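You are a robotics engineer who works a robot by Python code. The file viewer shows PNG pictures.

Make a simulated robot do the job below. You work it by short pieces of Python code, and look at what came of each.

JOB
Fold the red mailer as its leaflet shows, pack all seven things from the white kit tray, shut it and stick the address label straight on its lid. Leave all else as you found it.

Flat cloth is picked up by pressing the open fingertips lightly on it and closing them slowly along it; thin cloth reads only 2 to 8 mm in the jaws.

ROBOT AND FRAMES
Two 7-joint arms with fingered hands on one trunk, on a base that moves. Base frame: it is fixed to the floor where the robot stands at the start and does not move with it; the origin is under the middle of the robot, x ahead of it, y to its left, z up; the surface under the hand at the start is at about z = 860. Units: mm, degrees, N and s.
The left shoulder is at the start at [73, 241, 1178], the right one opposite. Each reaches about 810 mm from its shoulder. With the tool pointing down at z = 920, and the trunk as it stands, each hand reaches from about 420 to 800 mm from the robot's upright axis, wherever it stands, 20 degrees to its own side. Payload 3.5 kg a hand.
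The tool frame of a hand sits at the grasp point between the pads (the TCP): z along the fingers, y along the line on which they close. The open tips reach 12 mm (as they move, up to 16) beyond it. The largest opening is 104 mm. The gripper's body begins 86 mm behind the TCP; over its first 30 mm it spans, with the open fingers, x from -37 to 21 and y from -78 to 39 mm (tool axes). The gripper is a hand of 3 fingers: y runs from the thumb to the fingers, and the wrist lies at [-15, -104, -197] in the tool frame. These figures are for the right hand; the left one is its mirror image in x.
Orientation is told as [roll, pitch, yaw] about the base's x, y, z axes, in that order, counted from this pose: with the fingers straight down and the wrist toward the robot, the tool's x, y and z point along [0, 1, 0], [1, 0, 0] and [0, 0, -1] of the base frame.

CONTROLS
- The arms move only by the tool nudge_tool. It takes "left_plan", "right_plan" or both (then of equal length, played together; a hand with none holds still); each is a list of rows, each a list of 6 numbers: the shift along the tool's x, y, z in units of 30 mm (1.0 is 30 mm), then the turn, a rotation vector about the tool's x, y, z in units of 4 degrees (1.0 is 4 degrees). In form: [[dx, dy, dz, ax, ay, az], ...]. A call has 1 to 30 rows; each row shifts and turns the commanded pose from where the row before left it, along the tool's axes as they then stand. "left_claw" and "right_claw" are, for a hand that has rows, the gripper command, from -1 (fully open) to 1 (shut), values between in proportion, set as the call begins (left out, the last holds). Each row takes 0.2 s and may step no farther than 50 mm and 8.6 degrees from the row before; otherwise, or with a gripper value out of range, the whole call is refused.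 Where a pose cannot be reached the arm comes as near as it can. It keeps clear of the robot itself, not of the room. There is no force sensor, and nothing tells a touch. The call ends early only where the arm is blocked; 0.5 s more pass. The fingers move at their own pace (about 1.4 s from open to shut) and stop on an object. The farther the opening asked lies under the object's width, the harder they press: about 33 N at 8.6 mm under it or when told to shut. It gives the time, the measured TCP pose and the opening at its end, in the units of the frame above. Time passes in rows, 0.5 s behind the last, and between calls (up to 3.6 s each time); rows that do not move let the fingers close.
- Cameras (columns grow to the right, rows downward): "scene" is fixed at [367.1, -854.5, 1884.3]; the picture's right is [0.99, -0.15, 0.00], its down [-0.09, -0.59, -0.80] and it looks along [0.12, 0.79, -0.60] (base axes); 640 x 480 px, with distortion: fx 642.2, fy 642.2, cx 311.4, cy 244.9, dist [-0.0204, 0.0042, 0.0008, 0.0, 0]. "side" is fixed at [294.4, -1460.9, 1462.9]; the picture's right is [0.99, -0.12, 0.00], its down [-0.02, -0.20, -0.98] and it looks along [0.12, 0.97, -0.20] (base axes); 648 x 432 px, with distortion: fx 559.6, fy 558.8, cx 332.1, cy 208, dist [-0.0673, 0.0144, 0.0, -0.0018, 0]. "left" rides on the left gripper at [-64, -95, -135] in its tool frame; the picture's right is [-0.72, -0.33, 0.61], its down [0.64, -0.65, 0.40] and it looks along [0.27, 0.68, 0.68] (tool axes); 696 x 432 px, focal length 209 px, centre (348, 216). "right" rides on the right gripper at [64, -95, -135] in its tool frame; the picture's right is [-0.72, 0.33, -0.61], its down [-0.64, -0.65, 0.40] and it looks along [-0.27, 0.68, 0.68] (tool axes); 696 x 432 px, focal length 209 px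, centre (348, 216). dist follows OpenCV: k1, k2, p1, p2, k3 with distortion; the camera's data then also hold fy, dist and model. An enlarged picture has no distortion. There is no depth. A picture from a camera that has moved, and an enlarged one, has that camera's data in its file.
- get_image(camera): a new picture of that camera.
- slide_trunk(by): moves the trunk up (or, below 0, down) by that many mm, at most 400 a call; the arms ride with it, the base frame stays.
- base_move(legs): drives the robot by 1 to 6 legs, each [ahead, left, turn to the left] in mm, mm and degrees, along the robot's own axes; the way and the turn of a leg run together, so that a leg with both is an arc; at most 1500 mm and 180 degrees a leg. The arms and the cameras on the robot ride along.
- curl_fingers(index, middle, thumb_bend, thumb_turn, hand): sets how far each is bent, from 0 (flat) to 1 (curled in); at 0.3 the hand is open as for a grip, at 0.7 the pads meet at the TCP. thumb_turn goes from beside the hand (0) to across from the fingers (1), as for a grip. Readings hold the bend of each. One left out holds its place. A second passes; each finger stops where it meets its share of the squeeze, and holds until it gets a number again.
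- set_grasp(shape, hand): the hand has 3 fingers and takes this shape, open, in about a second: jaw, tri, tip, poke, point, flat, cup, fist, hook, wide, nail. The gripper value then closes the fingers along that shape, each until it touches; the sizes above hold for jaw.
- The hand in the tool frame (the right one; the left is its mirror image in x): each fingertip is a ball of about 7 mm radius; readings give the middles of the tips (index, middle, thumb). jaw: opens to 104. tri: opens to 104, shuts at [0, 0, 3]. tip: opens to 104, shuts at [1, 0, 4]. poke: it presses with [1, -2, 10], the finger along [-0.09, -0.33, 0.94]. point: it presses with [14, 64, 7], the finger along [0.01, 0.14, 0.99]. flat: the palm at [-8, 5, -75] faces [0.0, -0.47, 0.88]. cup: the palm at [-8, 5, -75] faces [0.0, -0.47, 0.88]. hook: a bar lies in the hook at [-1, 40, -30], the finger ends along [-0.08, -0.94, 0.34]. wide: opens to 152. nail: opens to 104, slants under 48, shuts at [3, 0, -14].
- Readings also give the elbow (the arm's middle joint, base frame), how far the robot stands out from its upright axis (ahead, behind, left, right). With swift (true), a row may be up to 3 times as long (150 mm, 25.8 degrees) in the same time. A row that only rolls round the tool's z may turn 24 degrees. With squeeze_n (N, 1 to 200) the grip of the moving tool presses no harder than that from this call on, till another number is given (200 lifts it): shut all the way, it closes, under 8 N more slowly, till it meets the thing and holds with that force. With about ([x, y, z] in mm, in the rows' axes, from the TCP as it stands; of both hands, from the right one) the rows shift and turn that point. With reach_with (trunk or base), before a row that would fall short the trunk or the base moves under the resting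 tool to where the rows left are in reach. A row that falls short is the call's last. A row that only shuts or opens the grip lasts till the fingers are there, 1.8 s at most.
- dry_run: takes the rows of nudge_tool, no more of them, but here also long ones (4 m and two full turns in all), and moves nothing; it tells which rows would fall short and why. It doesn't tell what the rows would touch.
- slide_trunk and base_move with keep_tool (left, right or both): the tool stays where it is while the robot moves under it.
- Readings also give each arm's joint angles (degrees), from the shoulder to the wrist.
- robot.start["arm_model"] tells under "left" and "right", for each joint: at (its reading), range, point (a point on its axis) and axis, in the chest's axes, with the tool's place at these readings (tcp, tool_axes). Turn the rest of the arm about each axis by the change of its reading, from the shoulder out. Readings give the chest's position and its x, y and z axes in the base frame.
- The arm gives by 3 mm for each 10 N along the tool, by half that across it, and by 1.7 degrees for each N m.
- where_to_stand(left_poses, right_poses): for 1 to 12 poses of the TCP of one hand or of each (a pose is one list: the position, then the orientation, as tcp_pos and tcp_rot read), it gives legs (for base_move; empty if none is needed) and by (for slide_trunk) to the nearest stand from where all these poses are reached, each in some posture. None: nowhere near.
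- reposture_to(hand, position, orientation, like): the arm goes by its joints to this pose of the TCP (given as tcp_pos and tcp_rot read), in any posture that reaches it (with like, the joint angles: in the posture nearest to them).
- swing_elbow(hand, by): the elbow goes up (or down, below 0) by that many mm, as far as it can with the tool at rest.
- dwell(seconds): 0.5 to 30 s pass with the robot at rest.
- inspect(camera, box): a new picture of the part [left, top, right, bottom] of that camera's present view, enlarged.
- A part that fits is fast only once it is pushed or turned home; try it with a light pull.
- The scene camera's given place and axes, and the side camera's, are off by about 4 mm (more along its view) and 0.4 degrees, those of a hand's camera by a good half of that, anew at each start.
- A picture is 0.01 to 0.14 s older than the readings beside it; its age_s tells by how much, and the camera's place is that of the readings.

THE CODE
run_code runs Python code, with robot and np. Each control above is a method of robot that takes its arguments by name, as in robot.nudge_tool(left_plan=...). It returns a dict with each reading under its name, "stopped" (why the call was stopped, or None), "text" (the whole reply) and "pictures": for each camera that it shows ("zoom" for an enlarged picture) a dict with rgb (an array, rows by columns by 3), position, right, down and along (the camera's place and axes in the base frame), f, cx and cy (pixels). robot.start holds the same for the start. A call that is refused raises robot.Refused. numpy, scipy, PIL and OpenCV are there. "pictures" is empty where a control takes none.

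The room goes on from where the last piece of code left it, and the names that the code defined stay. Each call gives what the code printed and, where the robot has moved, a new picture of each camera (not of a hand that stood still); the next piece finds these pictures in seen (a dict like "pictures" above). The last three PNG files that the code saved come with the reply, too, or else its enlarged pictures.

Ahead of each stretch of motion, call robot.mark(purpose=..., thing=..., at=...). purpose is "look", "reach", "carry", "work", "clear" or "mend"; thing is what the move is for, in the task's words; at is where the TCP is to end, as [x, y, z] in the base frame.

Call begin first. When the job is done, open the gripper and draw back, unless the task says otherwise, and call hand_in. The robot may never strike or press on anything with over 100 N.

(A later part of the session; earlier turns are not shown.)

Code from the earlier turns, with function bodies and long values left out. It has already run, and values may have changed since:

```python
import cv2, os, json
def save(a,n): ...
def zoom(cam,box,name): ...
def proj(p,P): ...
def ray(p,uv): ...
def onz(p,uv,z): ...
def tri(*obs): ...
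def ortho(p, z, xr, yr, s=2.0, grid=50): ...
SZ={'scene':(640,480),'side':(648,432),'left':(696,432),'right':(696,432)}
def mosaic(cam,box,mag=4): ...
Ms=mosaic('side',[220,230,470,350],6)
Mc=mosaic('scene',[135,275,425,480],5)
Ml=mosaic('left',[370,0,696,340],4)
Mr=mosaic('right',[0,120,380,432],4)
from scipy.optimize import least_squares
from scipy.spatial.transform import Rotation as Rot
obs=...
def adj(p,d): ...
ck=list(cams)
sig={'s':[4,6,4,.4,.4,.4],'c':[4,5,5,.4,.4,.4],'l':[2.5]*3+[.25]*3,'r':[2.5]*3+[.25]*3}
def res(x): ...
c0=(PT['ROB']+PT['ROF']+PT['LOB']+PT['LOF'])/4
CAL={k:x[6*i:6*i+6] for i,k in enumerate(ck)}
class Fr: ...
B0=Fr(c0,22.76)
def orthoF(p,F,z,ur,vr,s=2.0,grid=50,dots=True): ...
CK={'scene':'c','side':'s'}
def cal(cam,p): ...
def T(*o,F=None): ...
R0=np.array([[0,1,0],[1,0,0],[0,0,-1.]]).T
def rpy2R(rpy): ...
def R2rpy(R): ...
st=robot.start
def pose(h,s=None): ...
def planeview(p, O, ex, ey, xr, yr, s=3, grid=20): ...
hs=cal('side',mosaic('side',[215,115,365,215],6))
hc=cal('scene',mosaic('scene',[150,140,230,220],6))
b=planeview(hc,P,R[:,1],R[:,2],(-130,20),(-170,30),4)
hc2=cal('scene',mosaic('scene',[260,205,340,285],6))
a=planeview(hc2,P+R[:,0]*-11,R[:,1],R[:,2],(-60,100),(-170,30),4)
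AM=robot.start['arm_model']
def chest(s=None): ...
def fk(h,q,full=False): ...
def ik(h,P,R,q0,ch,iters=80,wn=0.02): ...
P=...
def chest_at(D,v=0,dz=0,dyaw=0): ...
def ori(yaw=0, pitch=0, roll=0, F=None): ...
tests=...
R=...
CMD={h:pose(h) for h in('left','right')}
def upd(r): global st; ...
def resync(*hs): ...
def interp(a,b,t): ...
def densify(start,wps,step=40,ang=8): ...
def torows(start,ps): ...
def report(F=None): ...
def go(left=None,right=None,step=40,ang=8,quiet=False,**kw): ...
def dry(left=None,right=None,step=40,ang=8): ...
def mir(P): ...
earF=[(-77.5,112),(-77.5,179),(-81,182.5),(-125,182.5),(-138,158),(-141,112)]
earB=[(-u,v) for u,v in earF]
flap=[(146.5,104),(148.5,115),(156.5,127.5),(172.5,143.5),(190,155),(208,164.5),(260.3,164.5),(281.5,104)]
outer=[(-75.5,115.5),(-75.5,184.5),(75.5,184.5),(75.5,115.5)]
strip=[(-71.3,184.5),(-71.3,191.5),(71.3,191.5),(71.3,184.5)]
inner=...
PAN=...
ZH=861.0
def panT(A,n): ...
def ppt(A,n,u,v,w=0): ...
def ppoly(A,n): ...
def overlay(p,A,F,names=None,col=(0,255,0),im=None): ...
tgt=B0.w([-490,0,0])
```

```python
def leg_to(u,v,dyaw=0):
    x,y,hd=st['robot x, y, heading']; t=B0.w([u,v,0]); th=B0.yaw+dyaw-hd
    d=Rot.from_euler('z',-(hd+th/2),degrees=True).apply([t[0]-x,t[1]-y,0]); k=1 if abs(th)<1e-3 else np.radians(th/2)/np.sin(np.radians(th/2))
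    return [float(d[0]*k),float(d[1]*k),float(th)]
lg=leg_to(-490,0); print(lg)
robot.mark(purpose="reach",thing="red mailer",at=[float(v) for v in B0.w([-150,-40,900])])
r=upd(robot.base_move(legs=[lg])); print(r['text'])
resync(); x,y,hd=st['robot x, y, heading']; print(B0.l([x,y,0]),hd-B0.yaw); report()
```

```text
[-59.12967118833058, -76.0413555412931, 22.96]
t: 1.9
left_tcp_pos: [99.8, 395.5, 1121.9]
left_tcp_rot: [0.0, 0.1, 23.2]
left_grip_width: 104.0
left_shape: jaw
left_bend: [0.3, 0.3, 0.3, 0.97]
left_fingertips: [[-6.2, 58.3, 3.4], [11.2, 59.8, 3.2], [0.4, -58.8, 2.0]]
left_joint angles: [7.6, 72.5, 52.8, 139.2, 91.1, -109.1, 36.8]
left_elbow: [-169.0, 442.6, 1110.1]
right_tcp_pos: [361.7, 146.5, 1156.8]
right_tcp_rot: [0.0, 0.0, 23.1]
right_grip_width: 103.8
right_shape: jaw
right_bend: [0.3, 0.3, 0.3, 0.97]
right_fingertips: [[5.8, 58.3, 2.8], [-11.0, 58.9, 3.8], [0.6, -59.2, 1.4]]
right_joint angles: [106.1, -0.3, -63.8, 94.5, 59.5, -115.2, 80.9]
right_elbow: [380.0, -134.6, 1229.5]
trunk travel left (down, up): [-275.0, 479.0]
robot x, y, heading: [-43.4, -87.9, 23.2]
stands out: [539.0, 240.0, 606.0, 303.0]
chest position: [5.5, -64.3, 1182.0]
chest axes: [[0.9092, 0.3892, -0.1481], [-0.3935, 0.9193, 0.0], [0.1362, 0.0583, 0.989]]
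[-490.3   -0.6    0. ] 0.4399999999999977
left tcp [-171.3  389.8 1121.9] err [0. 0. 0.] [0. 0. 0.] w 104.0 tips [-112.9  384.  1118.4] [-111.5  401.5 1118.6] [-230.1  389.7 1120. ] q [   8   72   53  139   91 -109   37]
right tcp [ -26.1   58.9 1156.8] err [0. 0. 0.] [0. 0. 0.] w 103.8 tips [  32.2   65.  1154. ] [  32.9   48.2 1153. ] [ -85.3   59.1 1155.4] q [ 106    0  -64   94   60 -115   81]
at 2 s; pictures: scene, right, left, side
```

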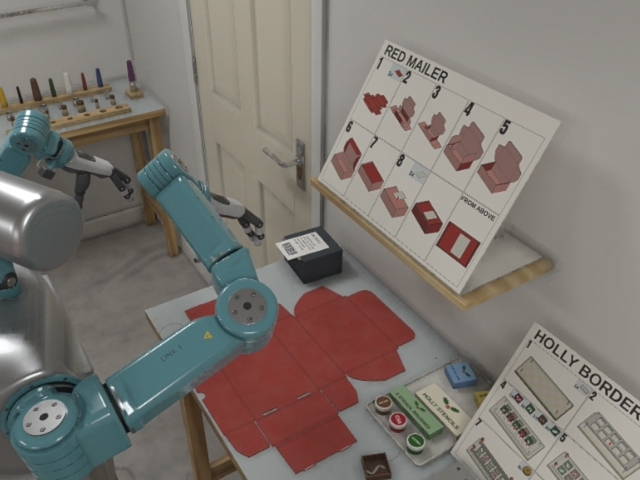

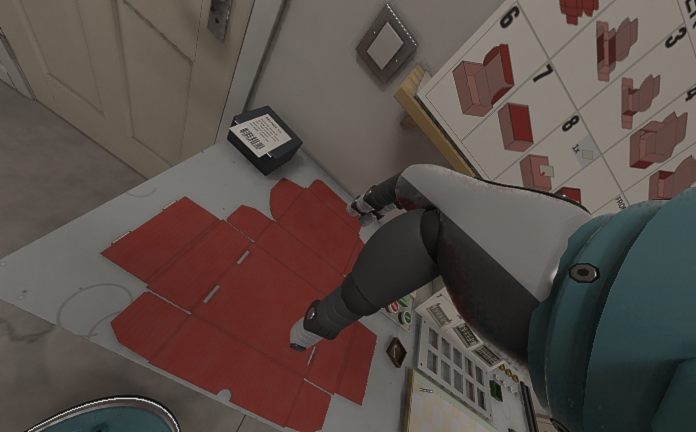

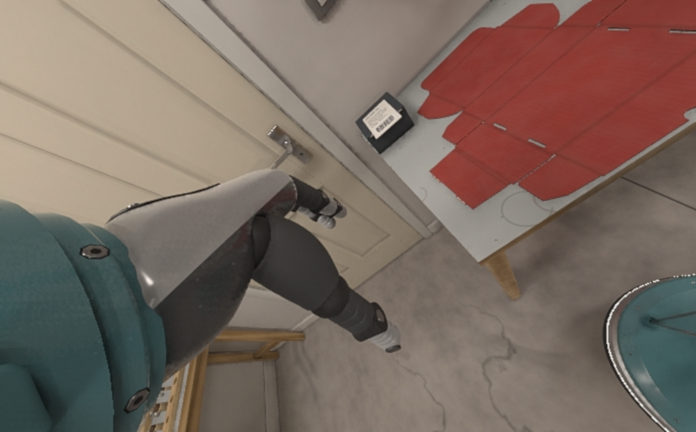

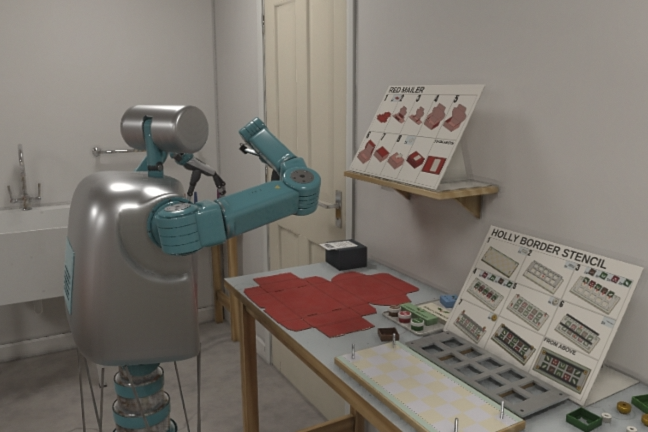

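```python
def W(p,yaw=0,pitch=0,roll=0,F=None,step=None):
    F=F or B0
    o=(F.w(p),ori(yaw,pitch,roll,F))
    return o if step is None else o+(step,)
def simpath(h,wps,every=4,F=None):
    ps=densify(CMD[h],wps); q=np.array(st[h+'_joint angles']); worst=(0,99)
    for i,(P,R) in enumerate(ps):
        q,e,m,pts=ik(h,P,R,q,chest(),18,0.01)
        worst=(max(worst[0],e),min(worst[1],m))
        if i%every==0 or i==len(ps)-1: print(' ',i,'e %.0f m %.0f'%(e,m),np.round(q).astype(int),'elb',B0.l(pts[3]).round(),'wr',B0.l(pts[5]).round())
    return worst
Lw=[W([-40,200,1010],-55),W([0,75,900],-80)]
Rw=[W([-110,-50,1020],10,15),W([-150,-50,905],10,25)]
print(simpath('left',Lw)); print(simpath('right',Rw))
dry(left=Lw,right=Rw)
```

```text
0 e 0 m 4 [  3  75  49 140  91 -99  34] elb [-407.  540. 1122.] wr [-254.  391. 1303.]
  4 e 0 m 12 [-15 110  29 132  98 -44  14] elb [-351.  522. 1276.] wr [-149.  332. 1239.]
  8 e 0 m 13 [-50 134  46 114 114 -28 -17] elb [-217.  447. 1279.] wr [ -54.  251. 1163.]
  11 e 33 m 0 [-66 147  55  97 126 -28 -40] elb [-159.  389. 1234.] wr [   0.  196. 1109.]
(np.float64(32.57071927481937), np.float64(0.0))
  0 e 0 m 6 [ 109    8  -72  108   64 -109   89] elb [-118. -249. 1241.] wr [-157.   17. 1321.]
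  4 e 39 m 0 [ 113   25 -100  144   46  -99  114] elb [-136. -337. 1244.] wr [-238.  -83. 1186.]
  8 e 22 m 0 [  90   11 -128  144    5 -115  126] elb [-119. -272. 1120.] wr [-311.  -88. 1030.]
(np.float64(68.364921739317), np.float64(0.0))
left hand would fall short: row 12 (row 12: joint 1, 2 at its end (1 is at the shoulder); short by 13.0 mm and 2.0 degrees; another posture of the arm reaches the last pose; with reach_with the robot looks for a place from which the rows are in reach)
right hand would fall short: row 5, 6, 7, 8, 9 (row 5: joint 4 at its end (1 is at the shoulder); short by 22.0 mm and 2.0 degrees; the last pose is in reach with the trunk moved by 150.0 mm; with reach_with the robot looks for a place from which the rows are in reach)
left fingertips at the last pose, as now bent (base frame): [[406.0, 119.0, 897.0], [421.0, 127.0, 896.0], [348.0, 221.0, 898.0]]
right fingertips at the last pose, as now bent (base frame): [[332.0, 31.0, 926.0], [343.0, 18.0, 926.0], [246.0, -31.0, 878.0]]
at 2 s; pictures: scene, side
```

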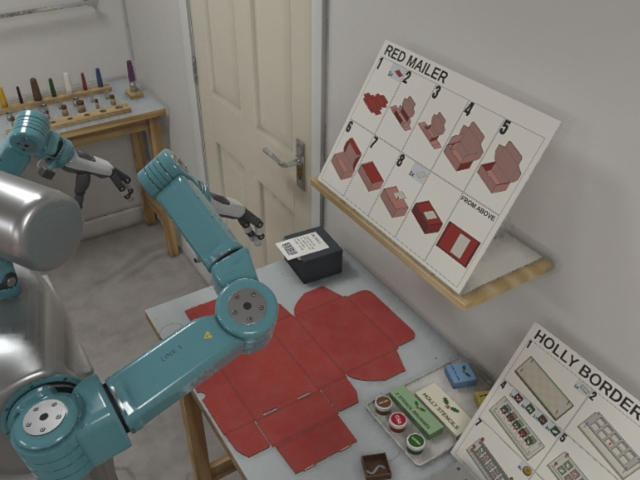

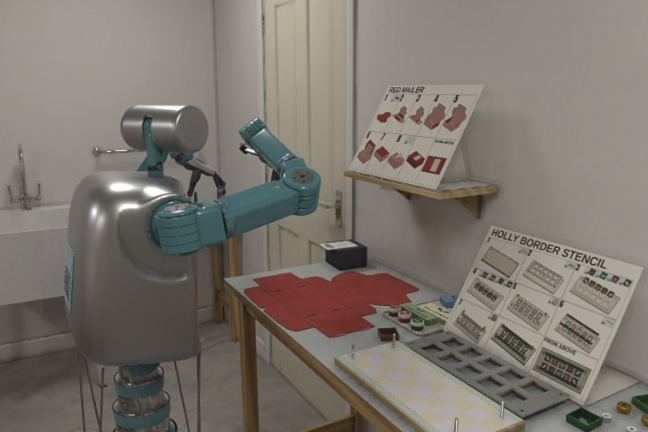

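```python
r=upd(robot.slide_trunk(by=100,keep_tool='both')); print(r['stopped'],st['chest position'],st['chest axes']); resync(); report()
def sols(h,w,n=24,seed=0,ch=None):
    rg=np.array(AM[h]['range']); rng=np.random.default_rng(seed); out=[]
    for i in range(n):
        q0=rg.mean(1)+(rng.random(7)-.5)*(rg[:,1]-rg[:,0])*0.7
        q,e,m,pts=ik(h,w[0],w[1],q0,ch or chest(),45,0.004)
        if e<2 and m>8 and all(np.abs(q-o[0]).max()>20 for o in out): out.append((q,m,pts))
    for q,m,pts in sorted(out,key=lambda o:-o[1]): print('  m %.0f'%m,np.round(q).astype(int),'elb',B0.l(pts[3]).round())
print('R'); sols('right',W([-150,-50,915],10,25))
print('L'); sols('left',W([0,75,910],-80))
```

```text
None [-17.9, -74.9, 1277.7] [[0.9164, 0.3927, -0.0771], [-0.3939, 0.9192, 0.0], [0.0709, 0.0304, 0.997]]
left tcp [-170.9  389.8 1121.2] err [0. 0. 0.] [0. 0. 0.] w 104.0 tips [-112.6  384.  1117.6] [-111.2  401.4 1117.8] [-229.7  389.7 1119.4] q [  -6   56   43  144   69 -102   27]
right tcp [ -24.6   58.5 1155.4] err [0. 0. 0.] [0. 0. 0.] w 103.8 tips [  33.6   64.6 1152.6] [  34.3   47.8 1151.6] [ -83.8   58.7 1154. ] q [  92    3  -74   98   52 -106   83]
R
  m 13 [ 35  32 -93 131 147  90 -97] elb [-303. -375. 1043.]
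  m 13 [ 37  32 -95 131 -32 -91  84] elb [-295. -374. 1047.]
L
  m 42 [ 47  22 -46  82  68 -73 -44] elb [-234.  335. 1078.]
  m 35 [  87   29 -112   82  -65   33  135] elb [-171.  367. 1231.]
  m 34 [  50   24  -51   82 -108   69  138] elb [-229.  345. 1089.]
  m 20 [  35   -1  -11   82 -140   95  120] elb [-267.  233. 1030.]
at 4 s; pictures: scene, side
```

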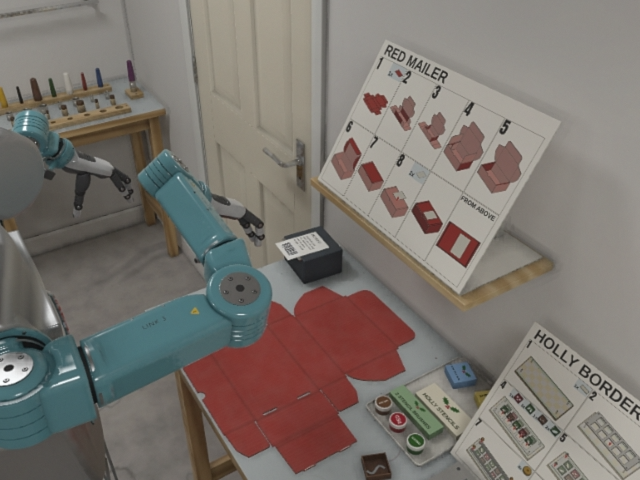

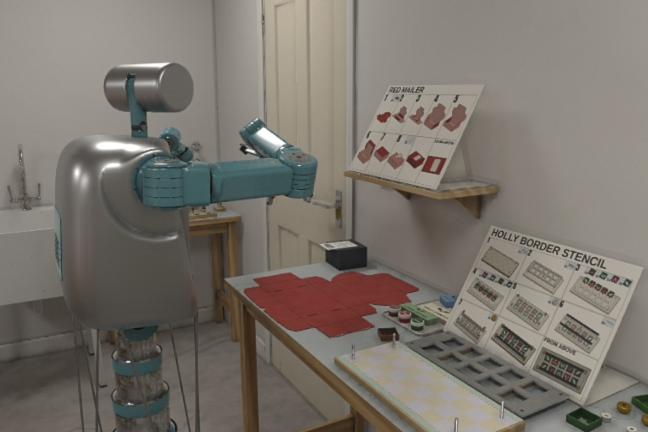

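```python
Lw=[W([-40,220,1000],-45),W([0,75,900],-80)]
Rw=[W([-100,-50,1010],10,12),W([-150,-50,905],10,25)]
print(simpath('left',Lw)); print(simpath('right',Rw))
_=dry(left=Lw,right=Rw)
```

```text
0 e 0 m 2 [ -8  62  35 142  69 -92  27] elb [-450.  515. 1145.] wr [-254.  392. 1301.]
  4 e 0 m 15 [ 28  64 -22 129  65 -71  14] elb [-365.  510. 1159.] wr [-158.  337. 1232.]
  8 e 0 m 39 [ 43  42 -43 105  66 -69 -16] elb [-280.  430. 1103.] wr [ -65.  259. 1157.]
  11 e 0 m 47 [ 50  24 -54  81  73 -67 -43] elb [-228.  347. 1091.] wr [  -3.  180. 1097.]
(np.float64(4.928502502692933e-13), np.float64(1.6931145656145645))
  0 e 0 m 14 [  93   10  -80  108   51 -101   89] elb [-138. -259. 1272.] wr [-152.   17. 1319.]
  4 e 0 m 7 [  85   29 -104  137   22  -94  102] elb [-166. -357. 1222.] wr [-238.  -90. 1181.]
  7 e 0 m 15 [  56   28 -115  129  -24  -99  102] elb [-228. -354. 1092.] wr [-323.  -96. 1040.]
(np.float64(3.732525937713626e-13), np.float64(7.033939062099478))
right hand would fall short: row 8 (row 8: the arm would meet the robot's body; short by 35.0 mm and 4.0 degrees; the last pose is in reach with the trunk moved by 50.0 mm; with reach_with the robot looks for a place from which the rows are in reach)
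left fingertips at the last pose, as now bent (base frame): [[407.0, 119.0, 899.0], [421.0, 128.0, 898.0], [348.0, 221.0, 899.0]]
right fingertips at the last pose, as now bent (base frame): [[331.0, 31.0, 928.0], [341.0, 18.0, 927.0], [245.0, -31.0, 879.0]]
at 4 s; pictures: scene, side
```

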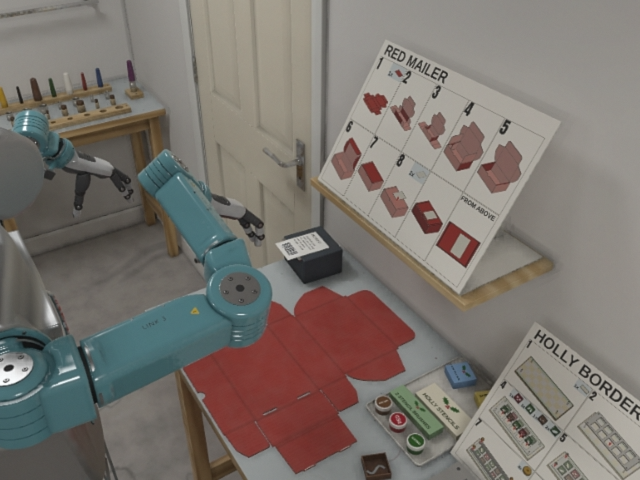

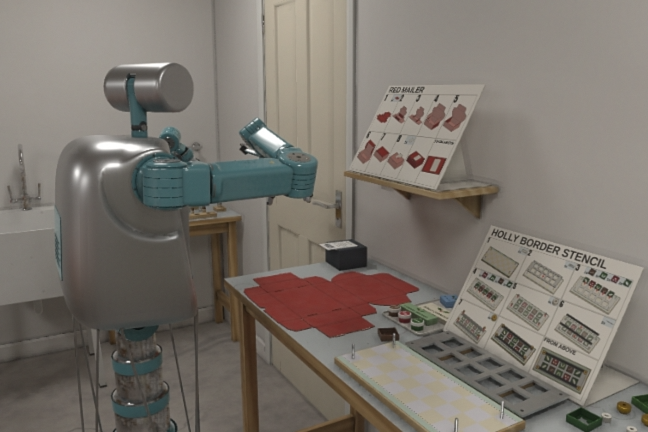

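```python
def dryq(left=None,right=None,step=40,ang=8):
    a={}
    for h,w in(('left',left),('right',right)):
        if w is not None:
            ps=densify(CMD[h],w,step,ang)
            if len(ps)>30: ps=[ps[int(round(i))] for i in np.linspace(0,len(ps)-1,30)]
            a[h+'_plan']=ps
    n=max(len(v) for v in a.values())
    a={k:torows(CMD[k[:-5]],v+[v[-1]]*(n-len(v))) for k,v in a.items()}
    t=robot.dry_run(**a)['text']; t=' | '.join(l for l in t.split('\n') if 'fingertips' not in l); print(t[:500]); return 'short' not in t
for v,yw,pt in [(-85,20,15),(-85,20,25),(-90,25,25),(-90,30,30)]:
    print(v,yw,pt,end=' '); dryq(right=[W([-100,-70,1010],15,10),W([-140,v,875],yw,pt)])
Lw=[W([-40,220,1000],-45),W([0,75,895],-80)]
Rw=[W([-100,-70,1010],15,10),W([-132,-85,905],20,15)]
if dryq(left=Lw,right=Rw):
    robot.mark(purpose="reach",thing="front wall of the red mailer",at=[float(v) for v in Rw[-1][0]])
    r=upd(robot.set_grasp(shape='nail',hand='right')); print(st['right_fingertips'],st['right_bend'],st['right_grip_width'])
    r=go(left=Lw,right=Rw,left_claw=0.0,right_claw=0.45)
    print(st['right_fingertips'],st['right_bend'],st['left_fingertips'],st['left_bend'],st['chest position'])
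```

```text
-85 20 15 every row is in reach
-85 20 25 every row is in reach
-90 25 25 every row is in reach
-90 30 30 every row is in reach
every row is in reach
[[1.8, 56.5, 2.7], [-9.3, -4.0, -44.9], [0.6, -59.2, 1.4]] [0.31, 0.92, 0.3, 0.97] 102.8
left tcp [ -0.2  74.1 895.7] err [-0.2 -0.9  0.7] [ 0.   0.  -0.3] w 51.8 tips [ -0.9  40.7 891.7] [ 16.3  43.2 892. ] [ -5.7 107.6 893.3] q [ 45  20 -44  80  66 -73 -46]
right tcp [-132.6  -86.1  906. ] err [-0.6 -1.1  1. ] [0.1 0.1 0.1] w 28.7 tips [-117.6  -79.1  924.2] [-144.3  -99.7  951.1] [-156.8  -93.3  914.7] q [  65   42 -113  133  -10  -76   95]
[[1.5, 20.6, -13.4], [-8.6, -3.6, -47.6], [1.6, -22.1, -14.9]] [0.71, 0.93, 0.5, 1.0] [[-6.4, 32.8, 4.0], [11.0, 33.3, 3.7], [0.2, -33.9, 2.4]] [0.5, 0.5, 0.5, 1.0] [-18.5, -74.4, 1281.2]
at 8 s; pictures: scene, right, left, side
```

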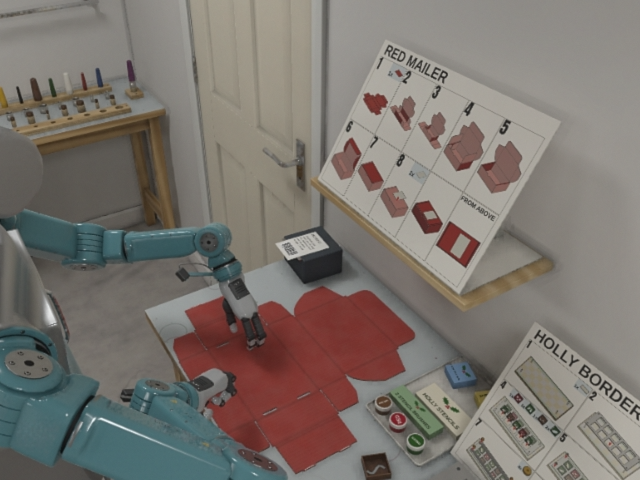

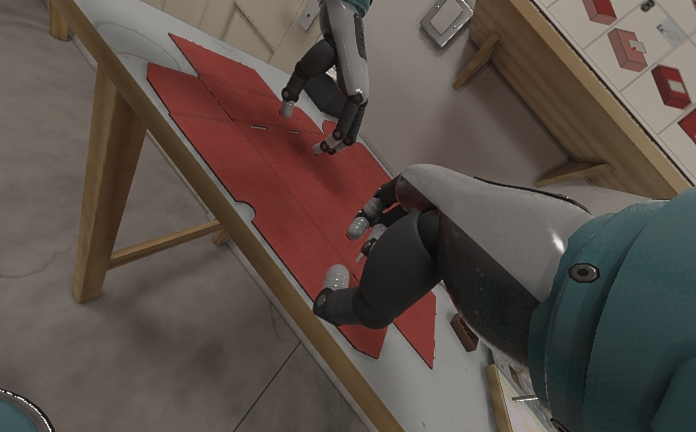

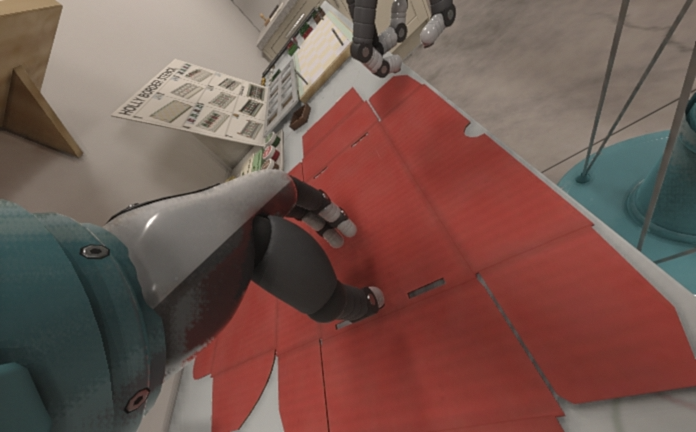

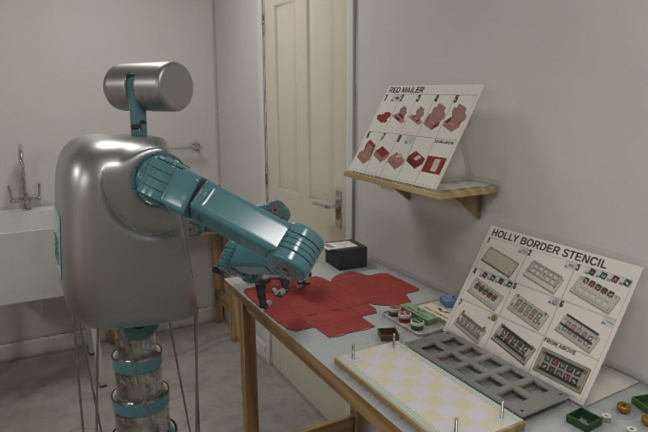

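```python
P,R=pose('right')
def around(cam,X,half,name=None,src=None):
    p=(src or seen)[cam]; p=cal(cam,p); uv=proj(p,X); W_,H_=SZ[cam]; hw=half*W_/H_
    x0=min(max(uv[0]-hw,0),W_-2*hw); y0=min(max(uv[1]-half,0),H_-2*half)
    q=zoom(cam,[int(x0),int(y0),int(x0+2*hw),int(y0+2*half)],name)
    return cal(cam,q)
tip=P+R@np.array(st['right_fingertips'][2])
a=around('side',tip+np.array([10,0,15]),36)
b=around('left',tip+np.array([10,0,15]),36,'z2.png')
c=around('right',tip,45,'z3.png')
im1=planeview(a,P,R[:,1],R[:,2],(-70,60),(-100,20),5,10)
im2=planeview(b,P,R[:,1],R[:,2],(-70,60),(-100,20),5,10)
save(np.hstack([im1,im2]),'z1.png')
```

```text
at 8 s; pictures: z2.png, z3.png, z1.png
```

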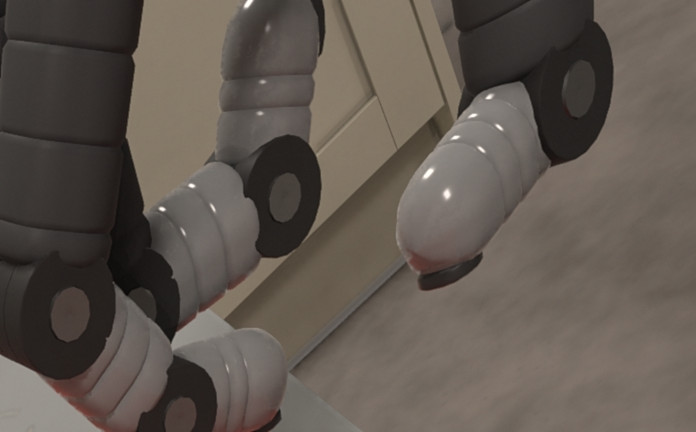

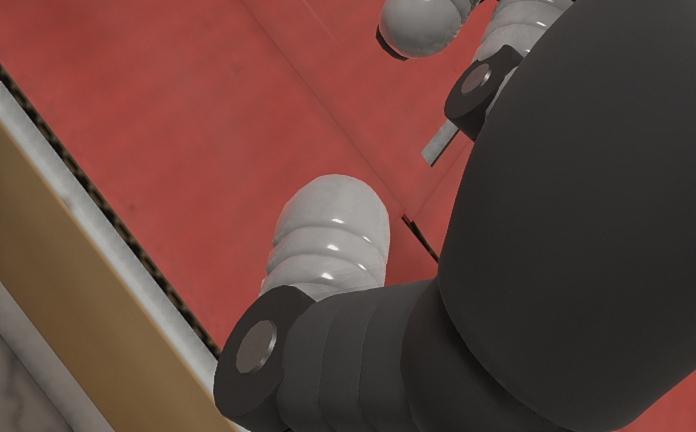

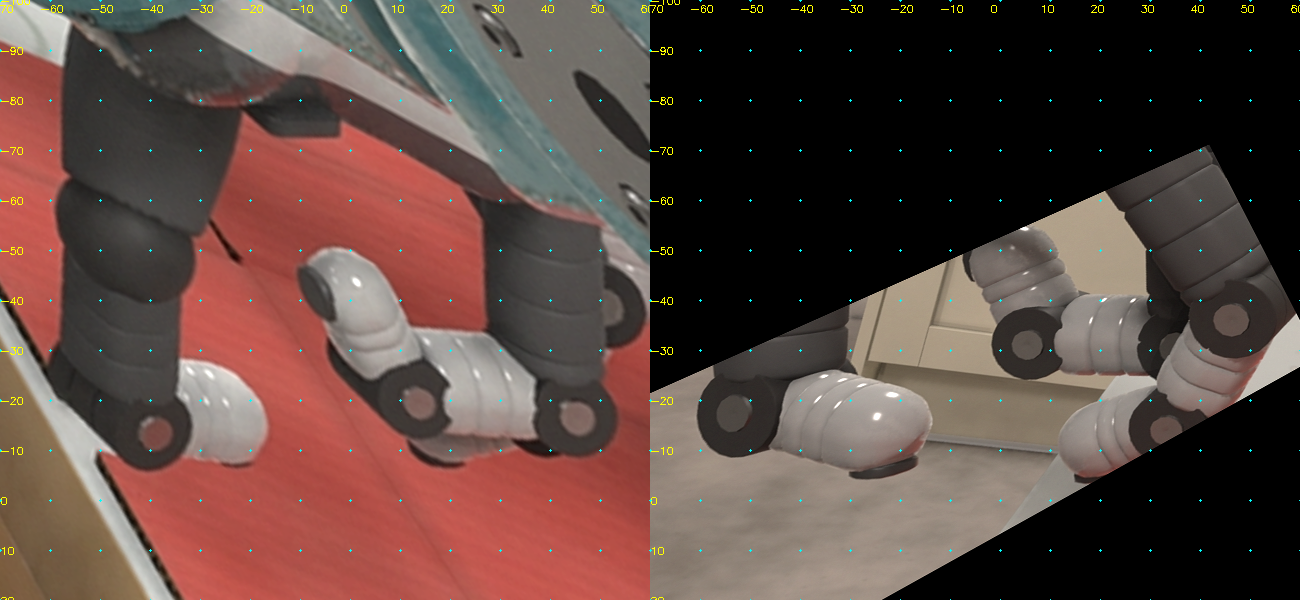

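```python
# hand camera corrections in tool axes
HC={}
for h,k in(('left','l'),('right','r')):
    P,R=pose(h,robot.start); HC[h]=np.r_[R.T@CAL[k][:3],R.T@CAL[k][3:]]
def cal(cam,p):
    if cam in CK: return adj(p,CAL[CK[cam]])
    R=pose(cam)[1]; return adj(p,np.r_[R@HC[cam][:3],R@HC[cam][3:]])
L1raw=mosaic('left',[280,60,696,432],3); L1=cal('left',L1raw); L1pose=pose('left')
R1raw=mosaic('right',[130,20,450,380],3); R1=cal('right',R1raw); R1pose=pose('right')
ZH=862.2
save(overlay(L1,{},B0),'z1.png'); save(overlay(R1,{},B0),'z2.png'); ZH=861.0
```

```text
at 8 s; pictures: z1.png, z2.png
```

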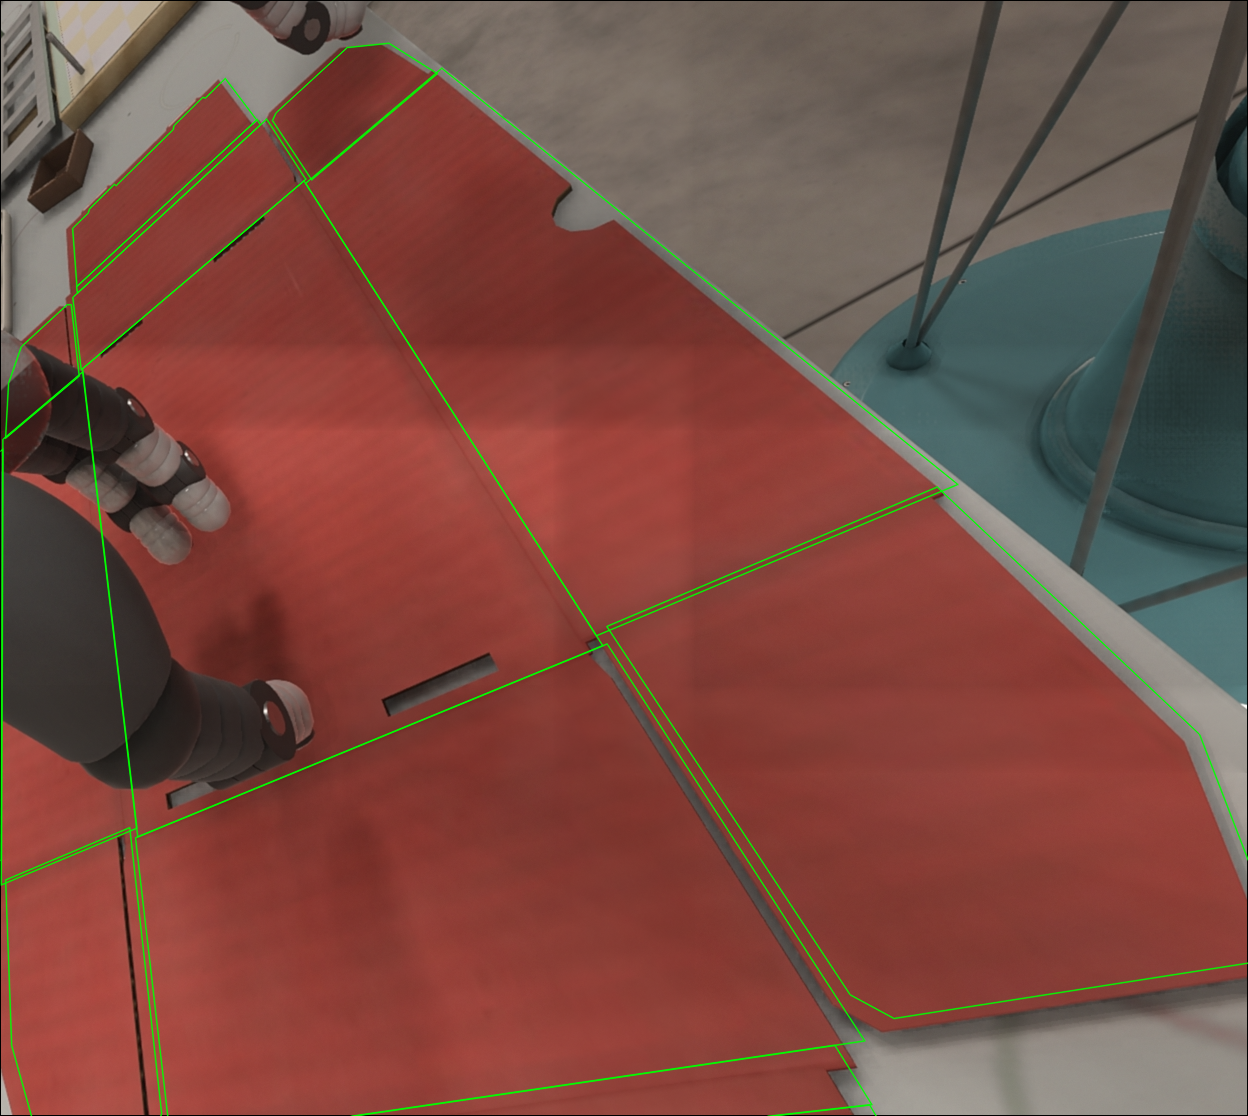

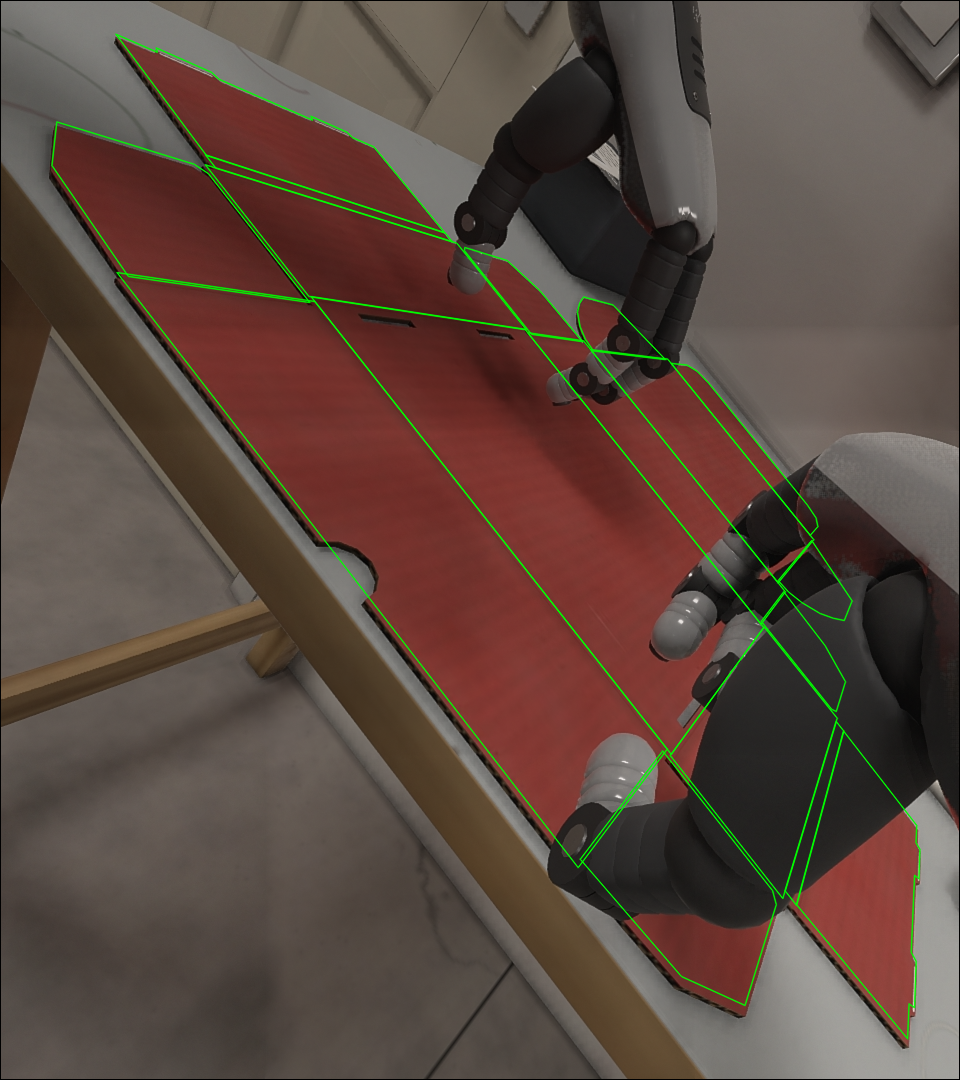

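```python
MP={'RIF':(-68.3,-259),'RIB':(68.3,-259),'LIF':(-68.3,259),'LIB':(68.3,259),'LLF1':(260.2,164.5),'LLF2':(207.5,164.5),'LRF1':(260.2,-164.5),'LRF2':(207.5,-164.5),
'LidL':(288.5,104.8),'LidR':(288.5,-104.8),'EFR':(-125.1,-182.5),'EBR':(125.1,-182.5),'EFL':(-125.1,182.5),'EBL':(125.1,182.5),'ROB':(75.5,-185.7),'ROF':(-75.5,-185.7),'LOB':(75.5,185.7),'LOF':(-75.5,185.7)}
views=[]  # (camkey, raw picture, toolR or None, [(kind,point,uv)])
for k,raw,h in(('s',Ms,None),('c',Mc,None),('l',Ml,'left'),('r',Mr,'right')):
    views.append((k,raw,pose(h,robot.start)[1] if h else None,[('m',MP[n],o[k]) for n,o in obs.items() if k in o]))
def tipw(h,i): P,R=pose(h); return P+R@np.array(st[h+'_fingertips'][i])
views.append(('l',L1raw,L1pose[1],[('m',MP['LOF'],(857,1067)),('m',(-81,182.5),(884,1029)),('m',(-138,158),(1185,741)),('m',(-143.5,113.3),(945,493)),('m',MP['RIF'],(219,80)),('m',MP['RIB'],(66,229)),('m',MP['EFR'],(341,46)),('m',(-54.5,106.7),(490,653)),('m',(-24,106.7),(382,700)),('w',tipw('left',0),(209,510)),('w',tipw('left',1),(170,543))]))
views.append(('r',R1raw,R1pose[1],[('m',MP['LIF'],(116,37)),('m',MP['LIB'],(375,148)),('m',MP['EFL'],(55,126)),('m',(-143.5,113.3),(115,281)),('m',MP['EFR'],(746,1012)),('m',MP['RIF'],(908,1043)),('m',MP['RIB'],(919,826)),('w',tipw('right',0),(678,633)),('w',tipw('left',2),(467,275)),('w',tipw('left',0),(563,390))]))
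def res2(x):
    r=[]; F=Fr(x[24:26],x[27]); z=x[26]; s_=x[28]
    for i,k in enumerate(ck): r+=list(x[6*i:6*i+6]/np.array(sig[k])*1.3)
    j=29
    for k,raw,Rt,ob in views:
        d=x[6*ck.index(k):][:6]
        if Rt is not None:
            n=x[j:j+6]; j+=6; r+=list(n/np.array([.6]*3+[.08]*3)*1.3); d=np.r_[Rt@d[:3],Rt@d[3:]]+n
        C=adj(raw,d)
        for kind,p,uv in ob:
            X=F.w([p[0]*s_,p[1]*s_,z]) if kind=='m' else p
            r+=list((proj(C,X)-uv)/(1.2 if kind=='m' else 3))
    return np.array(r)
x0=np.r_[np.zeros(24),c0,862,22.76,1,np.zeros(24)]
s=least_squares(res2,x0,loss='soft_l1'); x=s.x
print('centre',x[24:26],'z %.2f yaw %.2f scale %.4f'%tuple(x[26:29]),'rms',np.sqrt(np.mean(s.fun**2)),'sd',np.sqrt(np.diag(np.linalg.inv(s.jac.T@s.jac)))[24:27]*1.3)
for i,k in enumerate(ck): print(k,np.round(x[6*i:6*i+6],2).tolist())
print(np.round(x[29:].reshape(4,6),2).tolist())
XBA=x
```

```text
centre [411.1 100.9] z 862.67 yaw 22.71 scale 0.9988 rms 0.8740265307682021 sd [0.8 0.7 0.9]
s [4.35, 3.29, -0.7, 0.01, -0.03, 0.03]
c [-2.27, -1.88, 1.22, 0.67, -0.22, -0.39]
l [-0.16, 2.7, 0.05, -0.0, 0.18, 0.08]
r [-2.11, 3.61, 1.93, 0.01, 0.02, 0.04]
[[0.01, 0.08, 0.43, 0.03, -0.02, 0.03], [0.1, -0.06, -0.14, -0.02, -0.02, 0.02], [-0.03, -0.12, -0.43, 0.01, 0.02, -0.05], [0.01, -0.03, 0.06, 0.01, 0.04, -0.02]]
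at 8 s; pictures: none, as the robot has not moved
```

```python
x=XBA
CAL['s']=x[0:6]; CAL['c']=x[6:12]; HC['left']=x[12:18]; HC['right']=x[18:24]
B0=Fr(x[24:26],22.71); ZB=862.7; ZT=859.9; ZH=861.3
def WT(h,i,p,yaw=0,pitch=0,roll=0,F=None,step=None,tip=None):
    F=F or B0; R=ori(yaw,pitch,roll,F); t=np.array(tip if tip is not None else st[h+'_fingertips'][i])
    o=(F.w(p)-R@t,R)
    return o if step is None else o+(step,)
Rw=[WT('right',2,[-186,-95,880],30,20),WT('right',2,[-184,-95,851],30,20)]
ok=dryq(right=Rw)
if ok:
    robot.mark(purpose="reach",thing="base of the red mailer",at=[float(v) for v in B0.w([0,70,870])])
    r=upd(robot.curl_fingers(index=0.92,hand='right')); print(st['right_fingertips'],st['right_bend'])
    r=go(left=[W([0,70,877],-80,1.2),W([0,70,869.5],-80,1.2,step=4)],right=Rw)
    print(st['left_fingertips'])
```

```text
every row is in reach
[[4.0, -13.2, -42.1], [-8.6, -3.6, -47.6], [1.6, -22.1, -14.9]] [0.91, 0.93, 0.5, 1.0]
left tcp [  1.9  67.6 874.2] err [ 1.9 -2.4  4.7] [ 0.3 -0.4 -0. ] w 52.2 tips [  1.3  34.1 870.7] [ 18.5  36.7 871.2] [ -3.8 101.  871.2] q [ 44  18 -44  75  66 -69 -50]
right tcp [-162.4  -85.4  845.8] err [-1.6 -2.   1.2] [-0.2 -0.1  0.1] w 14.1 tips [-189.4  -95.1  880.9] [-175.2 -102.6  889.3] [-185.6  -97.   852.2] q [  56   44 -120  124  -32  -63  100]
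[[-6.4, 32.8, 4.0], [11.0, 33.3, 3.7], [0.2, -33.9, 2.4]]
at 10 s; pictures: scene, right, left, side
```

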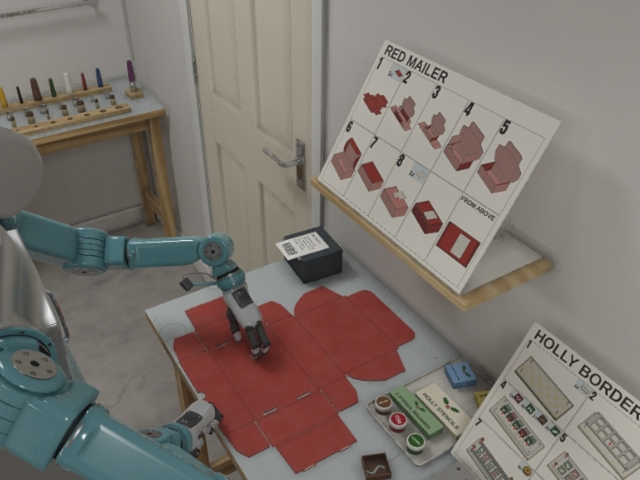

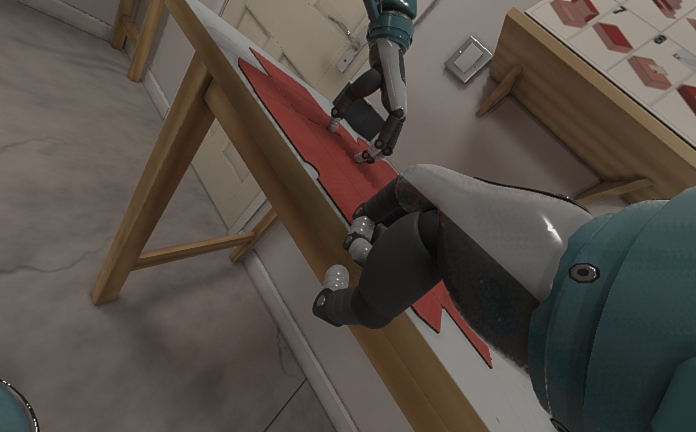

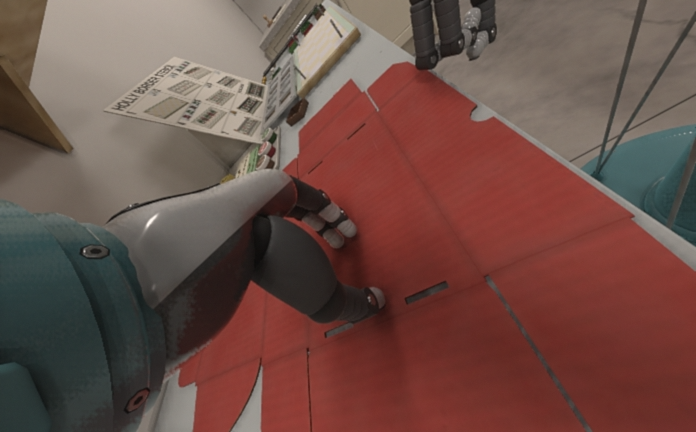

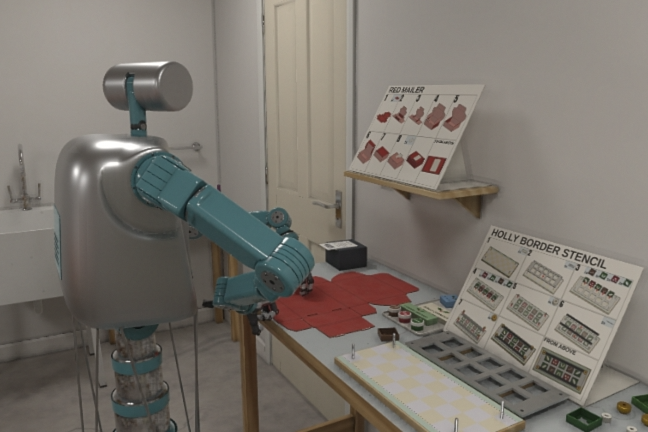

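```python
def soft(h,k=0.75):
    CMD[h]=interp(CMD[h],pose(h),k)
def rel(h,d,F=None,step=None):
    o=(CMD[h][0]+(F or B0).R@np.array(d,float),CMD[h][1])
    return o if step is None else o+(step,)
soft('right')
robot.mark(purpose="work",thing="red mailer blank",at=[float(v) for v in B0.w([-22,70,870])])
r=go(left=[rel('left',[-22,0,0],step=8)])
a=around('right',tipw('right',2)+[0,0,8],80,'z1.png')
b=cal('left',seen['left']) 
```

```text
left tcp [-19.9  68.9 875.4] err [ 2.1 -1.1  5.9] [ 0.4 -0.5  0. ] w 51.9 tips [-20.5  35.5 871.8] [ -3.2  38.  872.3] [-23.4 103.5 873.5] q [ 41  20 -45  82  64 -69 -46]
right tcp [-162.   -85.5  845.9] err [-0.  -0.6  0.4] [-0.1  0.2 -0. ] w 14.1 tips [-188.9  -95.2  881.1] [-174.6 -102.6  889.5] [-185.2  -97.   852.4] q [  56   44 -120  124  -32  -63  100]
at 11 s; pictures: scene, left, side, z1.png
```

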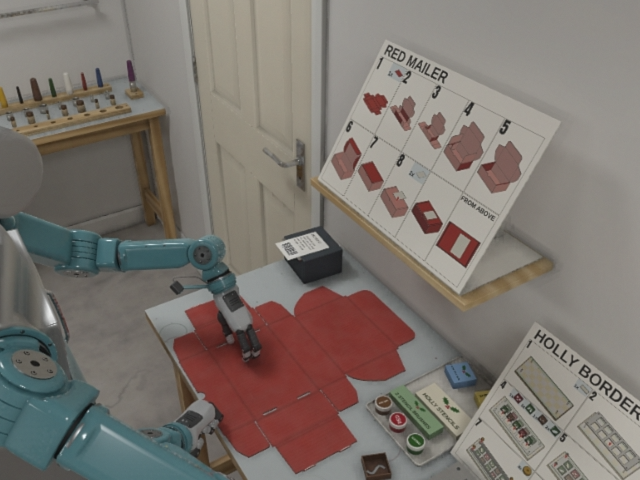

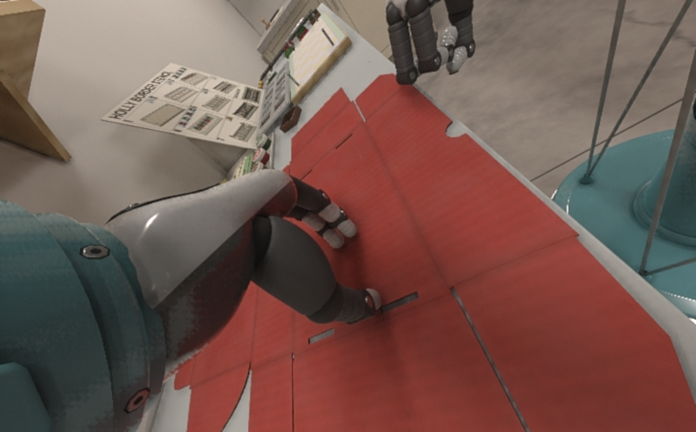

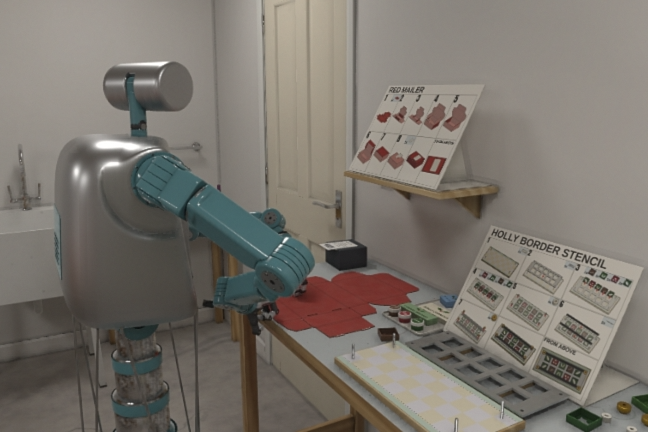

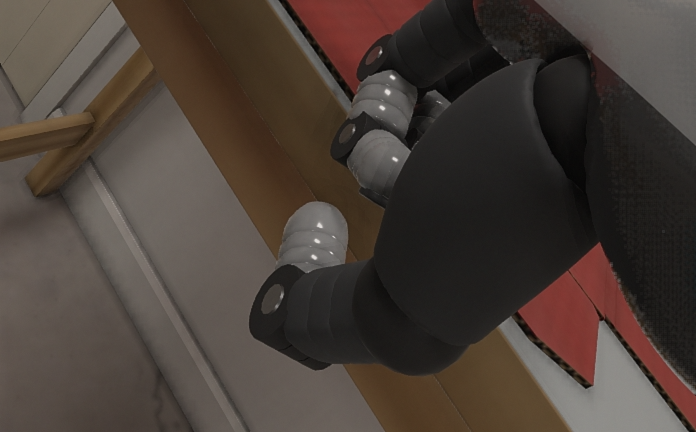

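```python
robot.mark(purpose="mend",thing="red mailer blank",at=[float(v) for v in B0.w([-12,75,869])])
r=go(left=[rel('left',[15,3,14])],quiet=True); soft('left')
r=upd(robot.set_grasp(shape='tip',hand='left')); print(st['left_fingertips'],st['left_bend'])
r=go(left=[W([12,75,876],-85,0.6),W([12,75,868.5],-85,0.6,step=4)])
r=go(left=[rel('left',[-23,0,0],step=8)])
b=cal('left',robot.get_image(camera='left')['pictures']['left'])
ZH=862.7; save(overlay(b,{},B0),'z1.png'); ZH=861.3
```

```text
[[0.0, 55.6, 3.7], [8.8, -2.6, -43.4], [0.2, -57.3, 2.2]] [0.32, 0.91, 0.35, 0.98]
left tcp [ 11.6  74.6 870.5] err [-0.4 -0.4  2. ] [ 0.1 -0.3 -0.2] w 103.0 tips [ 16.3  16.9 867.5] [ 20.2  79.9 918.6] [  6.5 133.9 868.3] q [ 47  16 -45  68  70 -72 -59]
right tcp [-162.3  -85.5  846. ] err [-0.2 -0.6  0.5] [ 0.  -0.1  0. ] w 14.1 tips [-189.3  -95.2  881. ] [-175.1 -102.7  889.5] [-185.5  -97.1  852.4] q [  56   44 -120  124  -32  -63  100]
left tcp [-10.   75.1 872.3] err [1.  0.1 3.8] [ 0.3 -0.3 -0.1] w 104.2 tips [ -5.5  16.3 871.4] [ -1.4  80.3 920.4] [-13.8 134.3 870.6] q [ 44  19 -45  76  68 -72 -55]
right tcp [-162.   -85.5  845.9] err [-0.  -0.6  0.4] [-0.1  0.1 -0.1] w 14.1 tips [-189.   -95.1  881. ] [-174.8 -102.6  889.5] [-185.2  -97.   852.4] q [  56   44 -120  124  -32  -63  100]
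at 15 s; pictures: scene, left, side, z1.png
```

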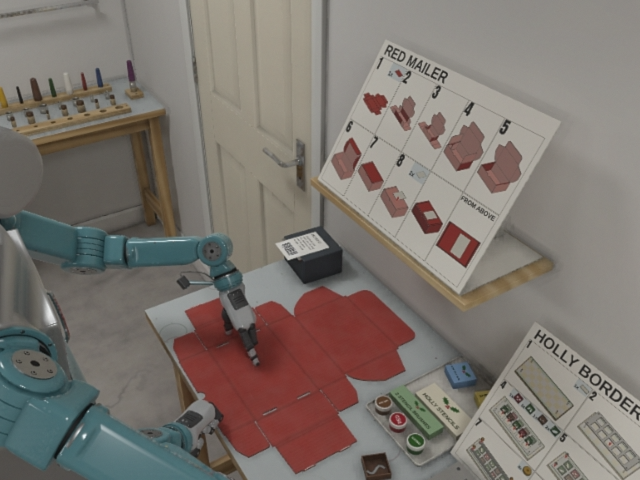

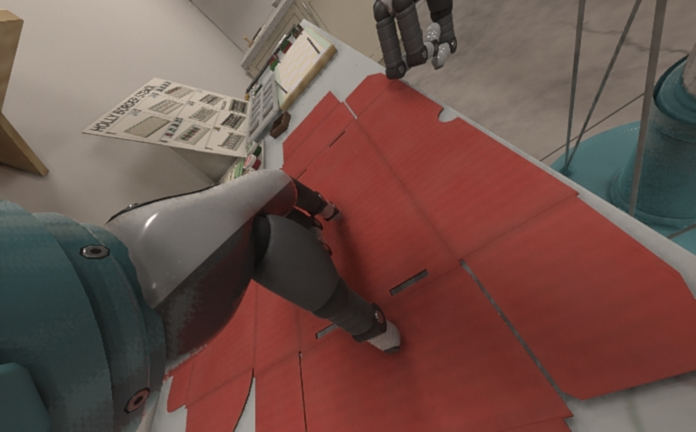

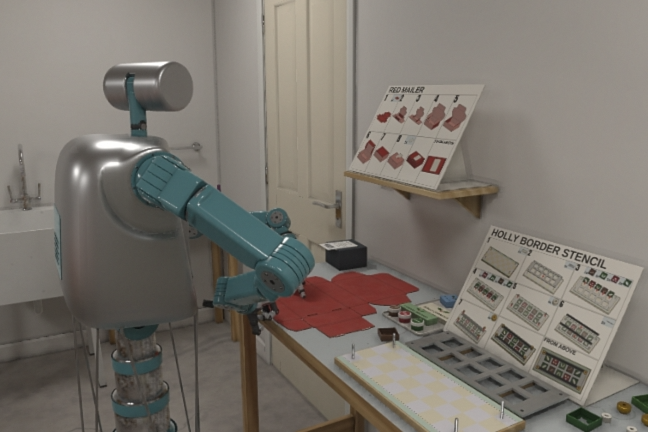

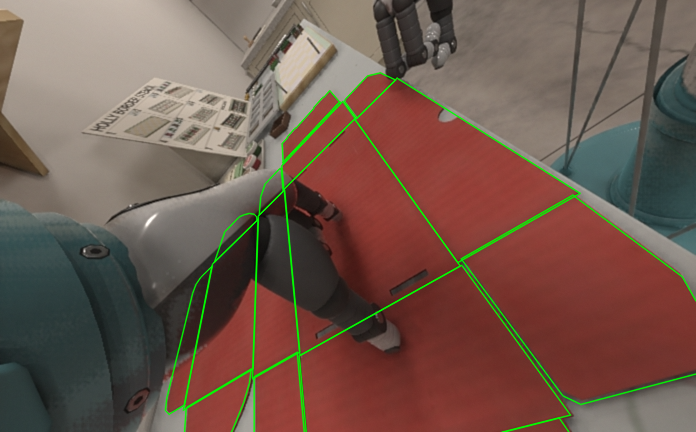

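```python
P,R=pose('right'); tp=tipw('right',2)
b=around('left',tp+[0,0,14],36,'z1.png')
a=around('side',tp+[0,0,14],36)
im1=planeview(a,P+R[:,0]*1.6,R[:,1],R[:,2],(-65,65),(-70,10),5,10)
im2=planeview(b,P+R[:,0]*1.6,R[:,1],R[:,2],(-65,65),(-70,10),5,10)
save(np.hstack([im1,im2]),'z2.png')
for p in(a,b): d=tp-p['position']; print(R.T@d/np.linalg.norm(d)*100)
ln=cal('left',zoom('left',[415,90,485,140],None))
save(orthoF(ln,B0,ZB,(-155,-115),(-30,30),10,10),'z3.png')
```

```text
[56.7 54.2 62. ]
[-54.6 -80.8  21.9]
at 15 s; pictures: z1.png, z2.png, z3.png
```

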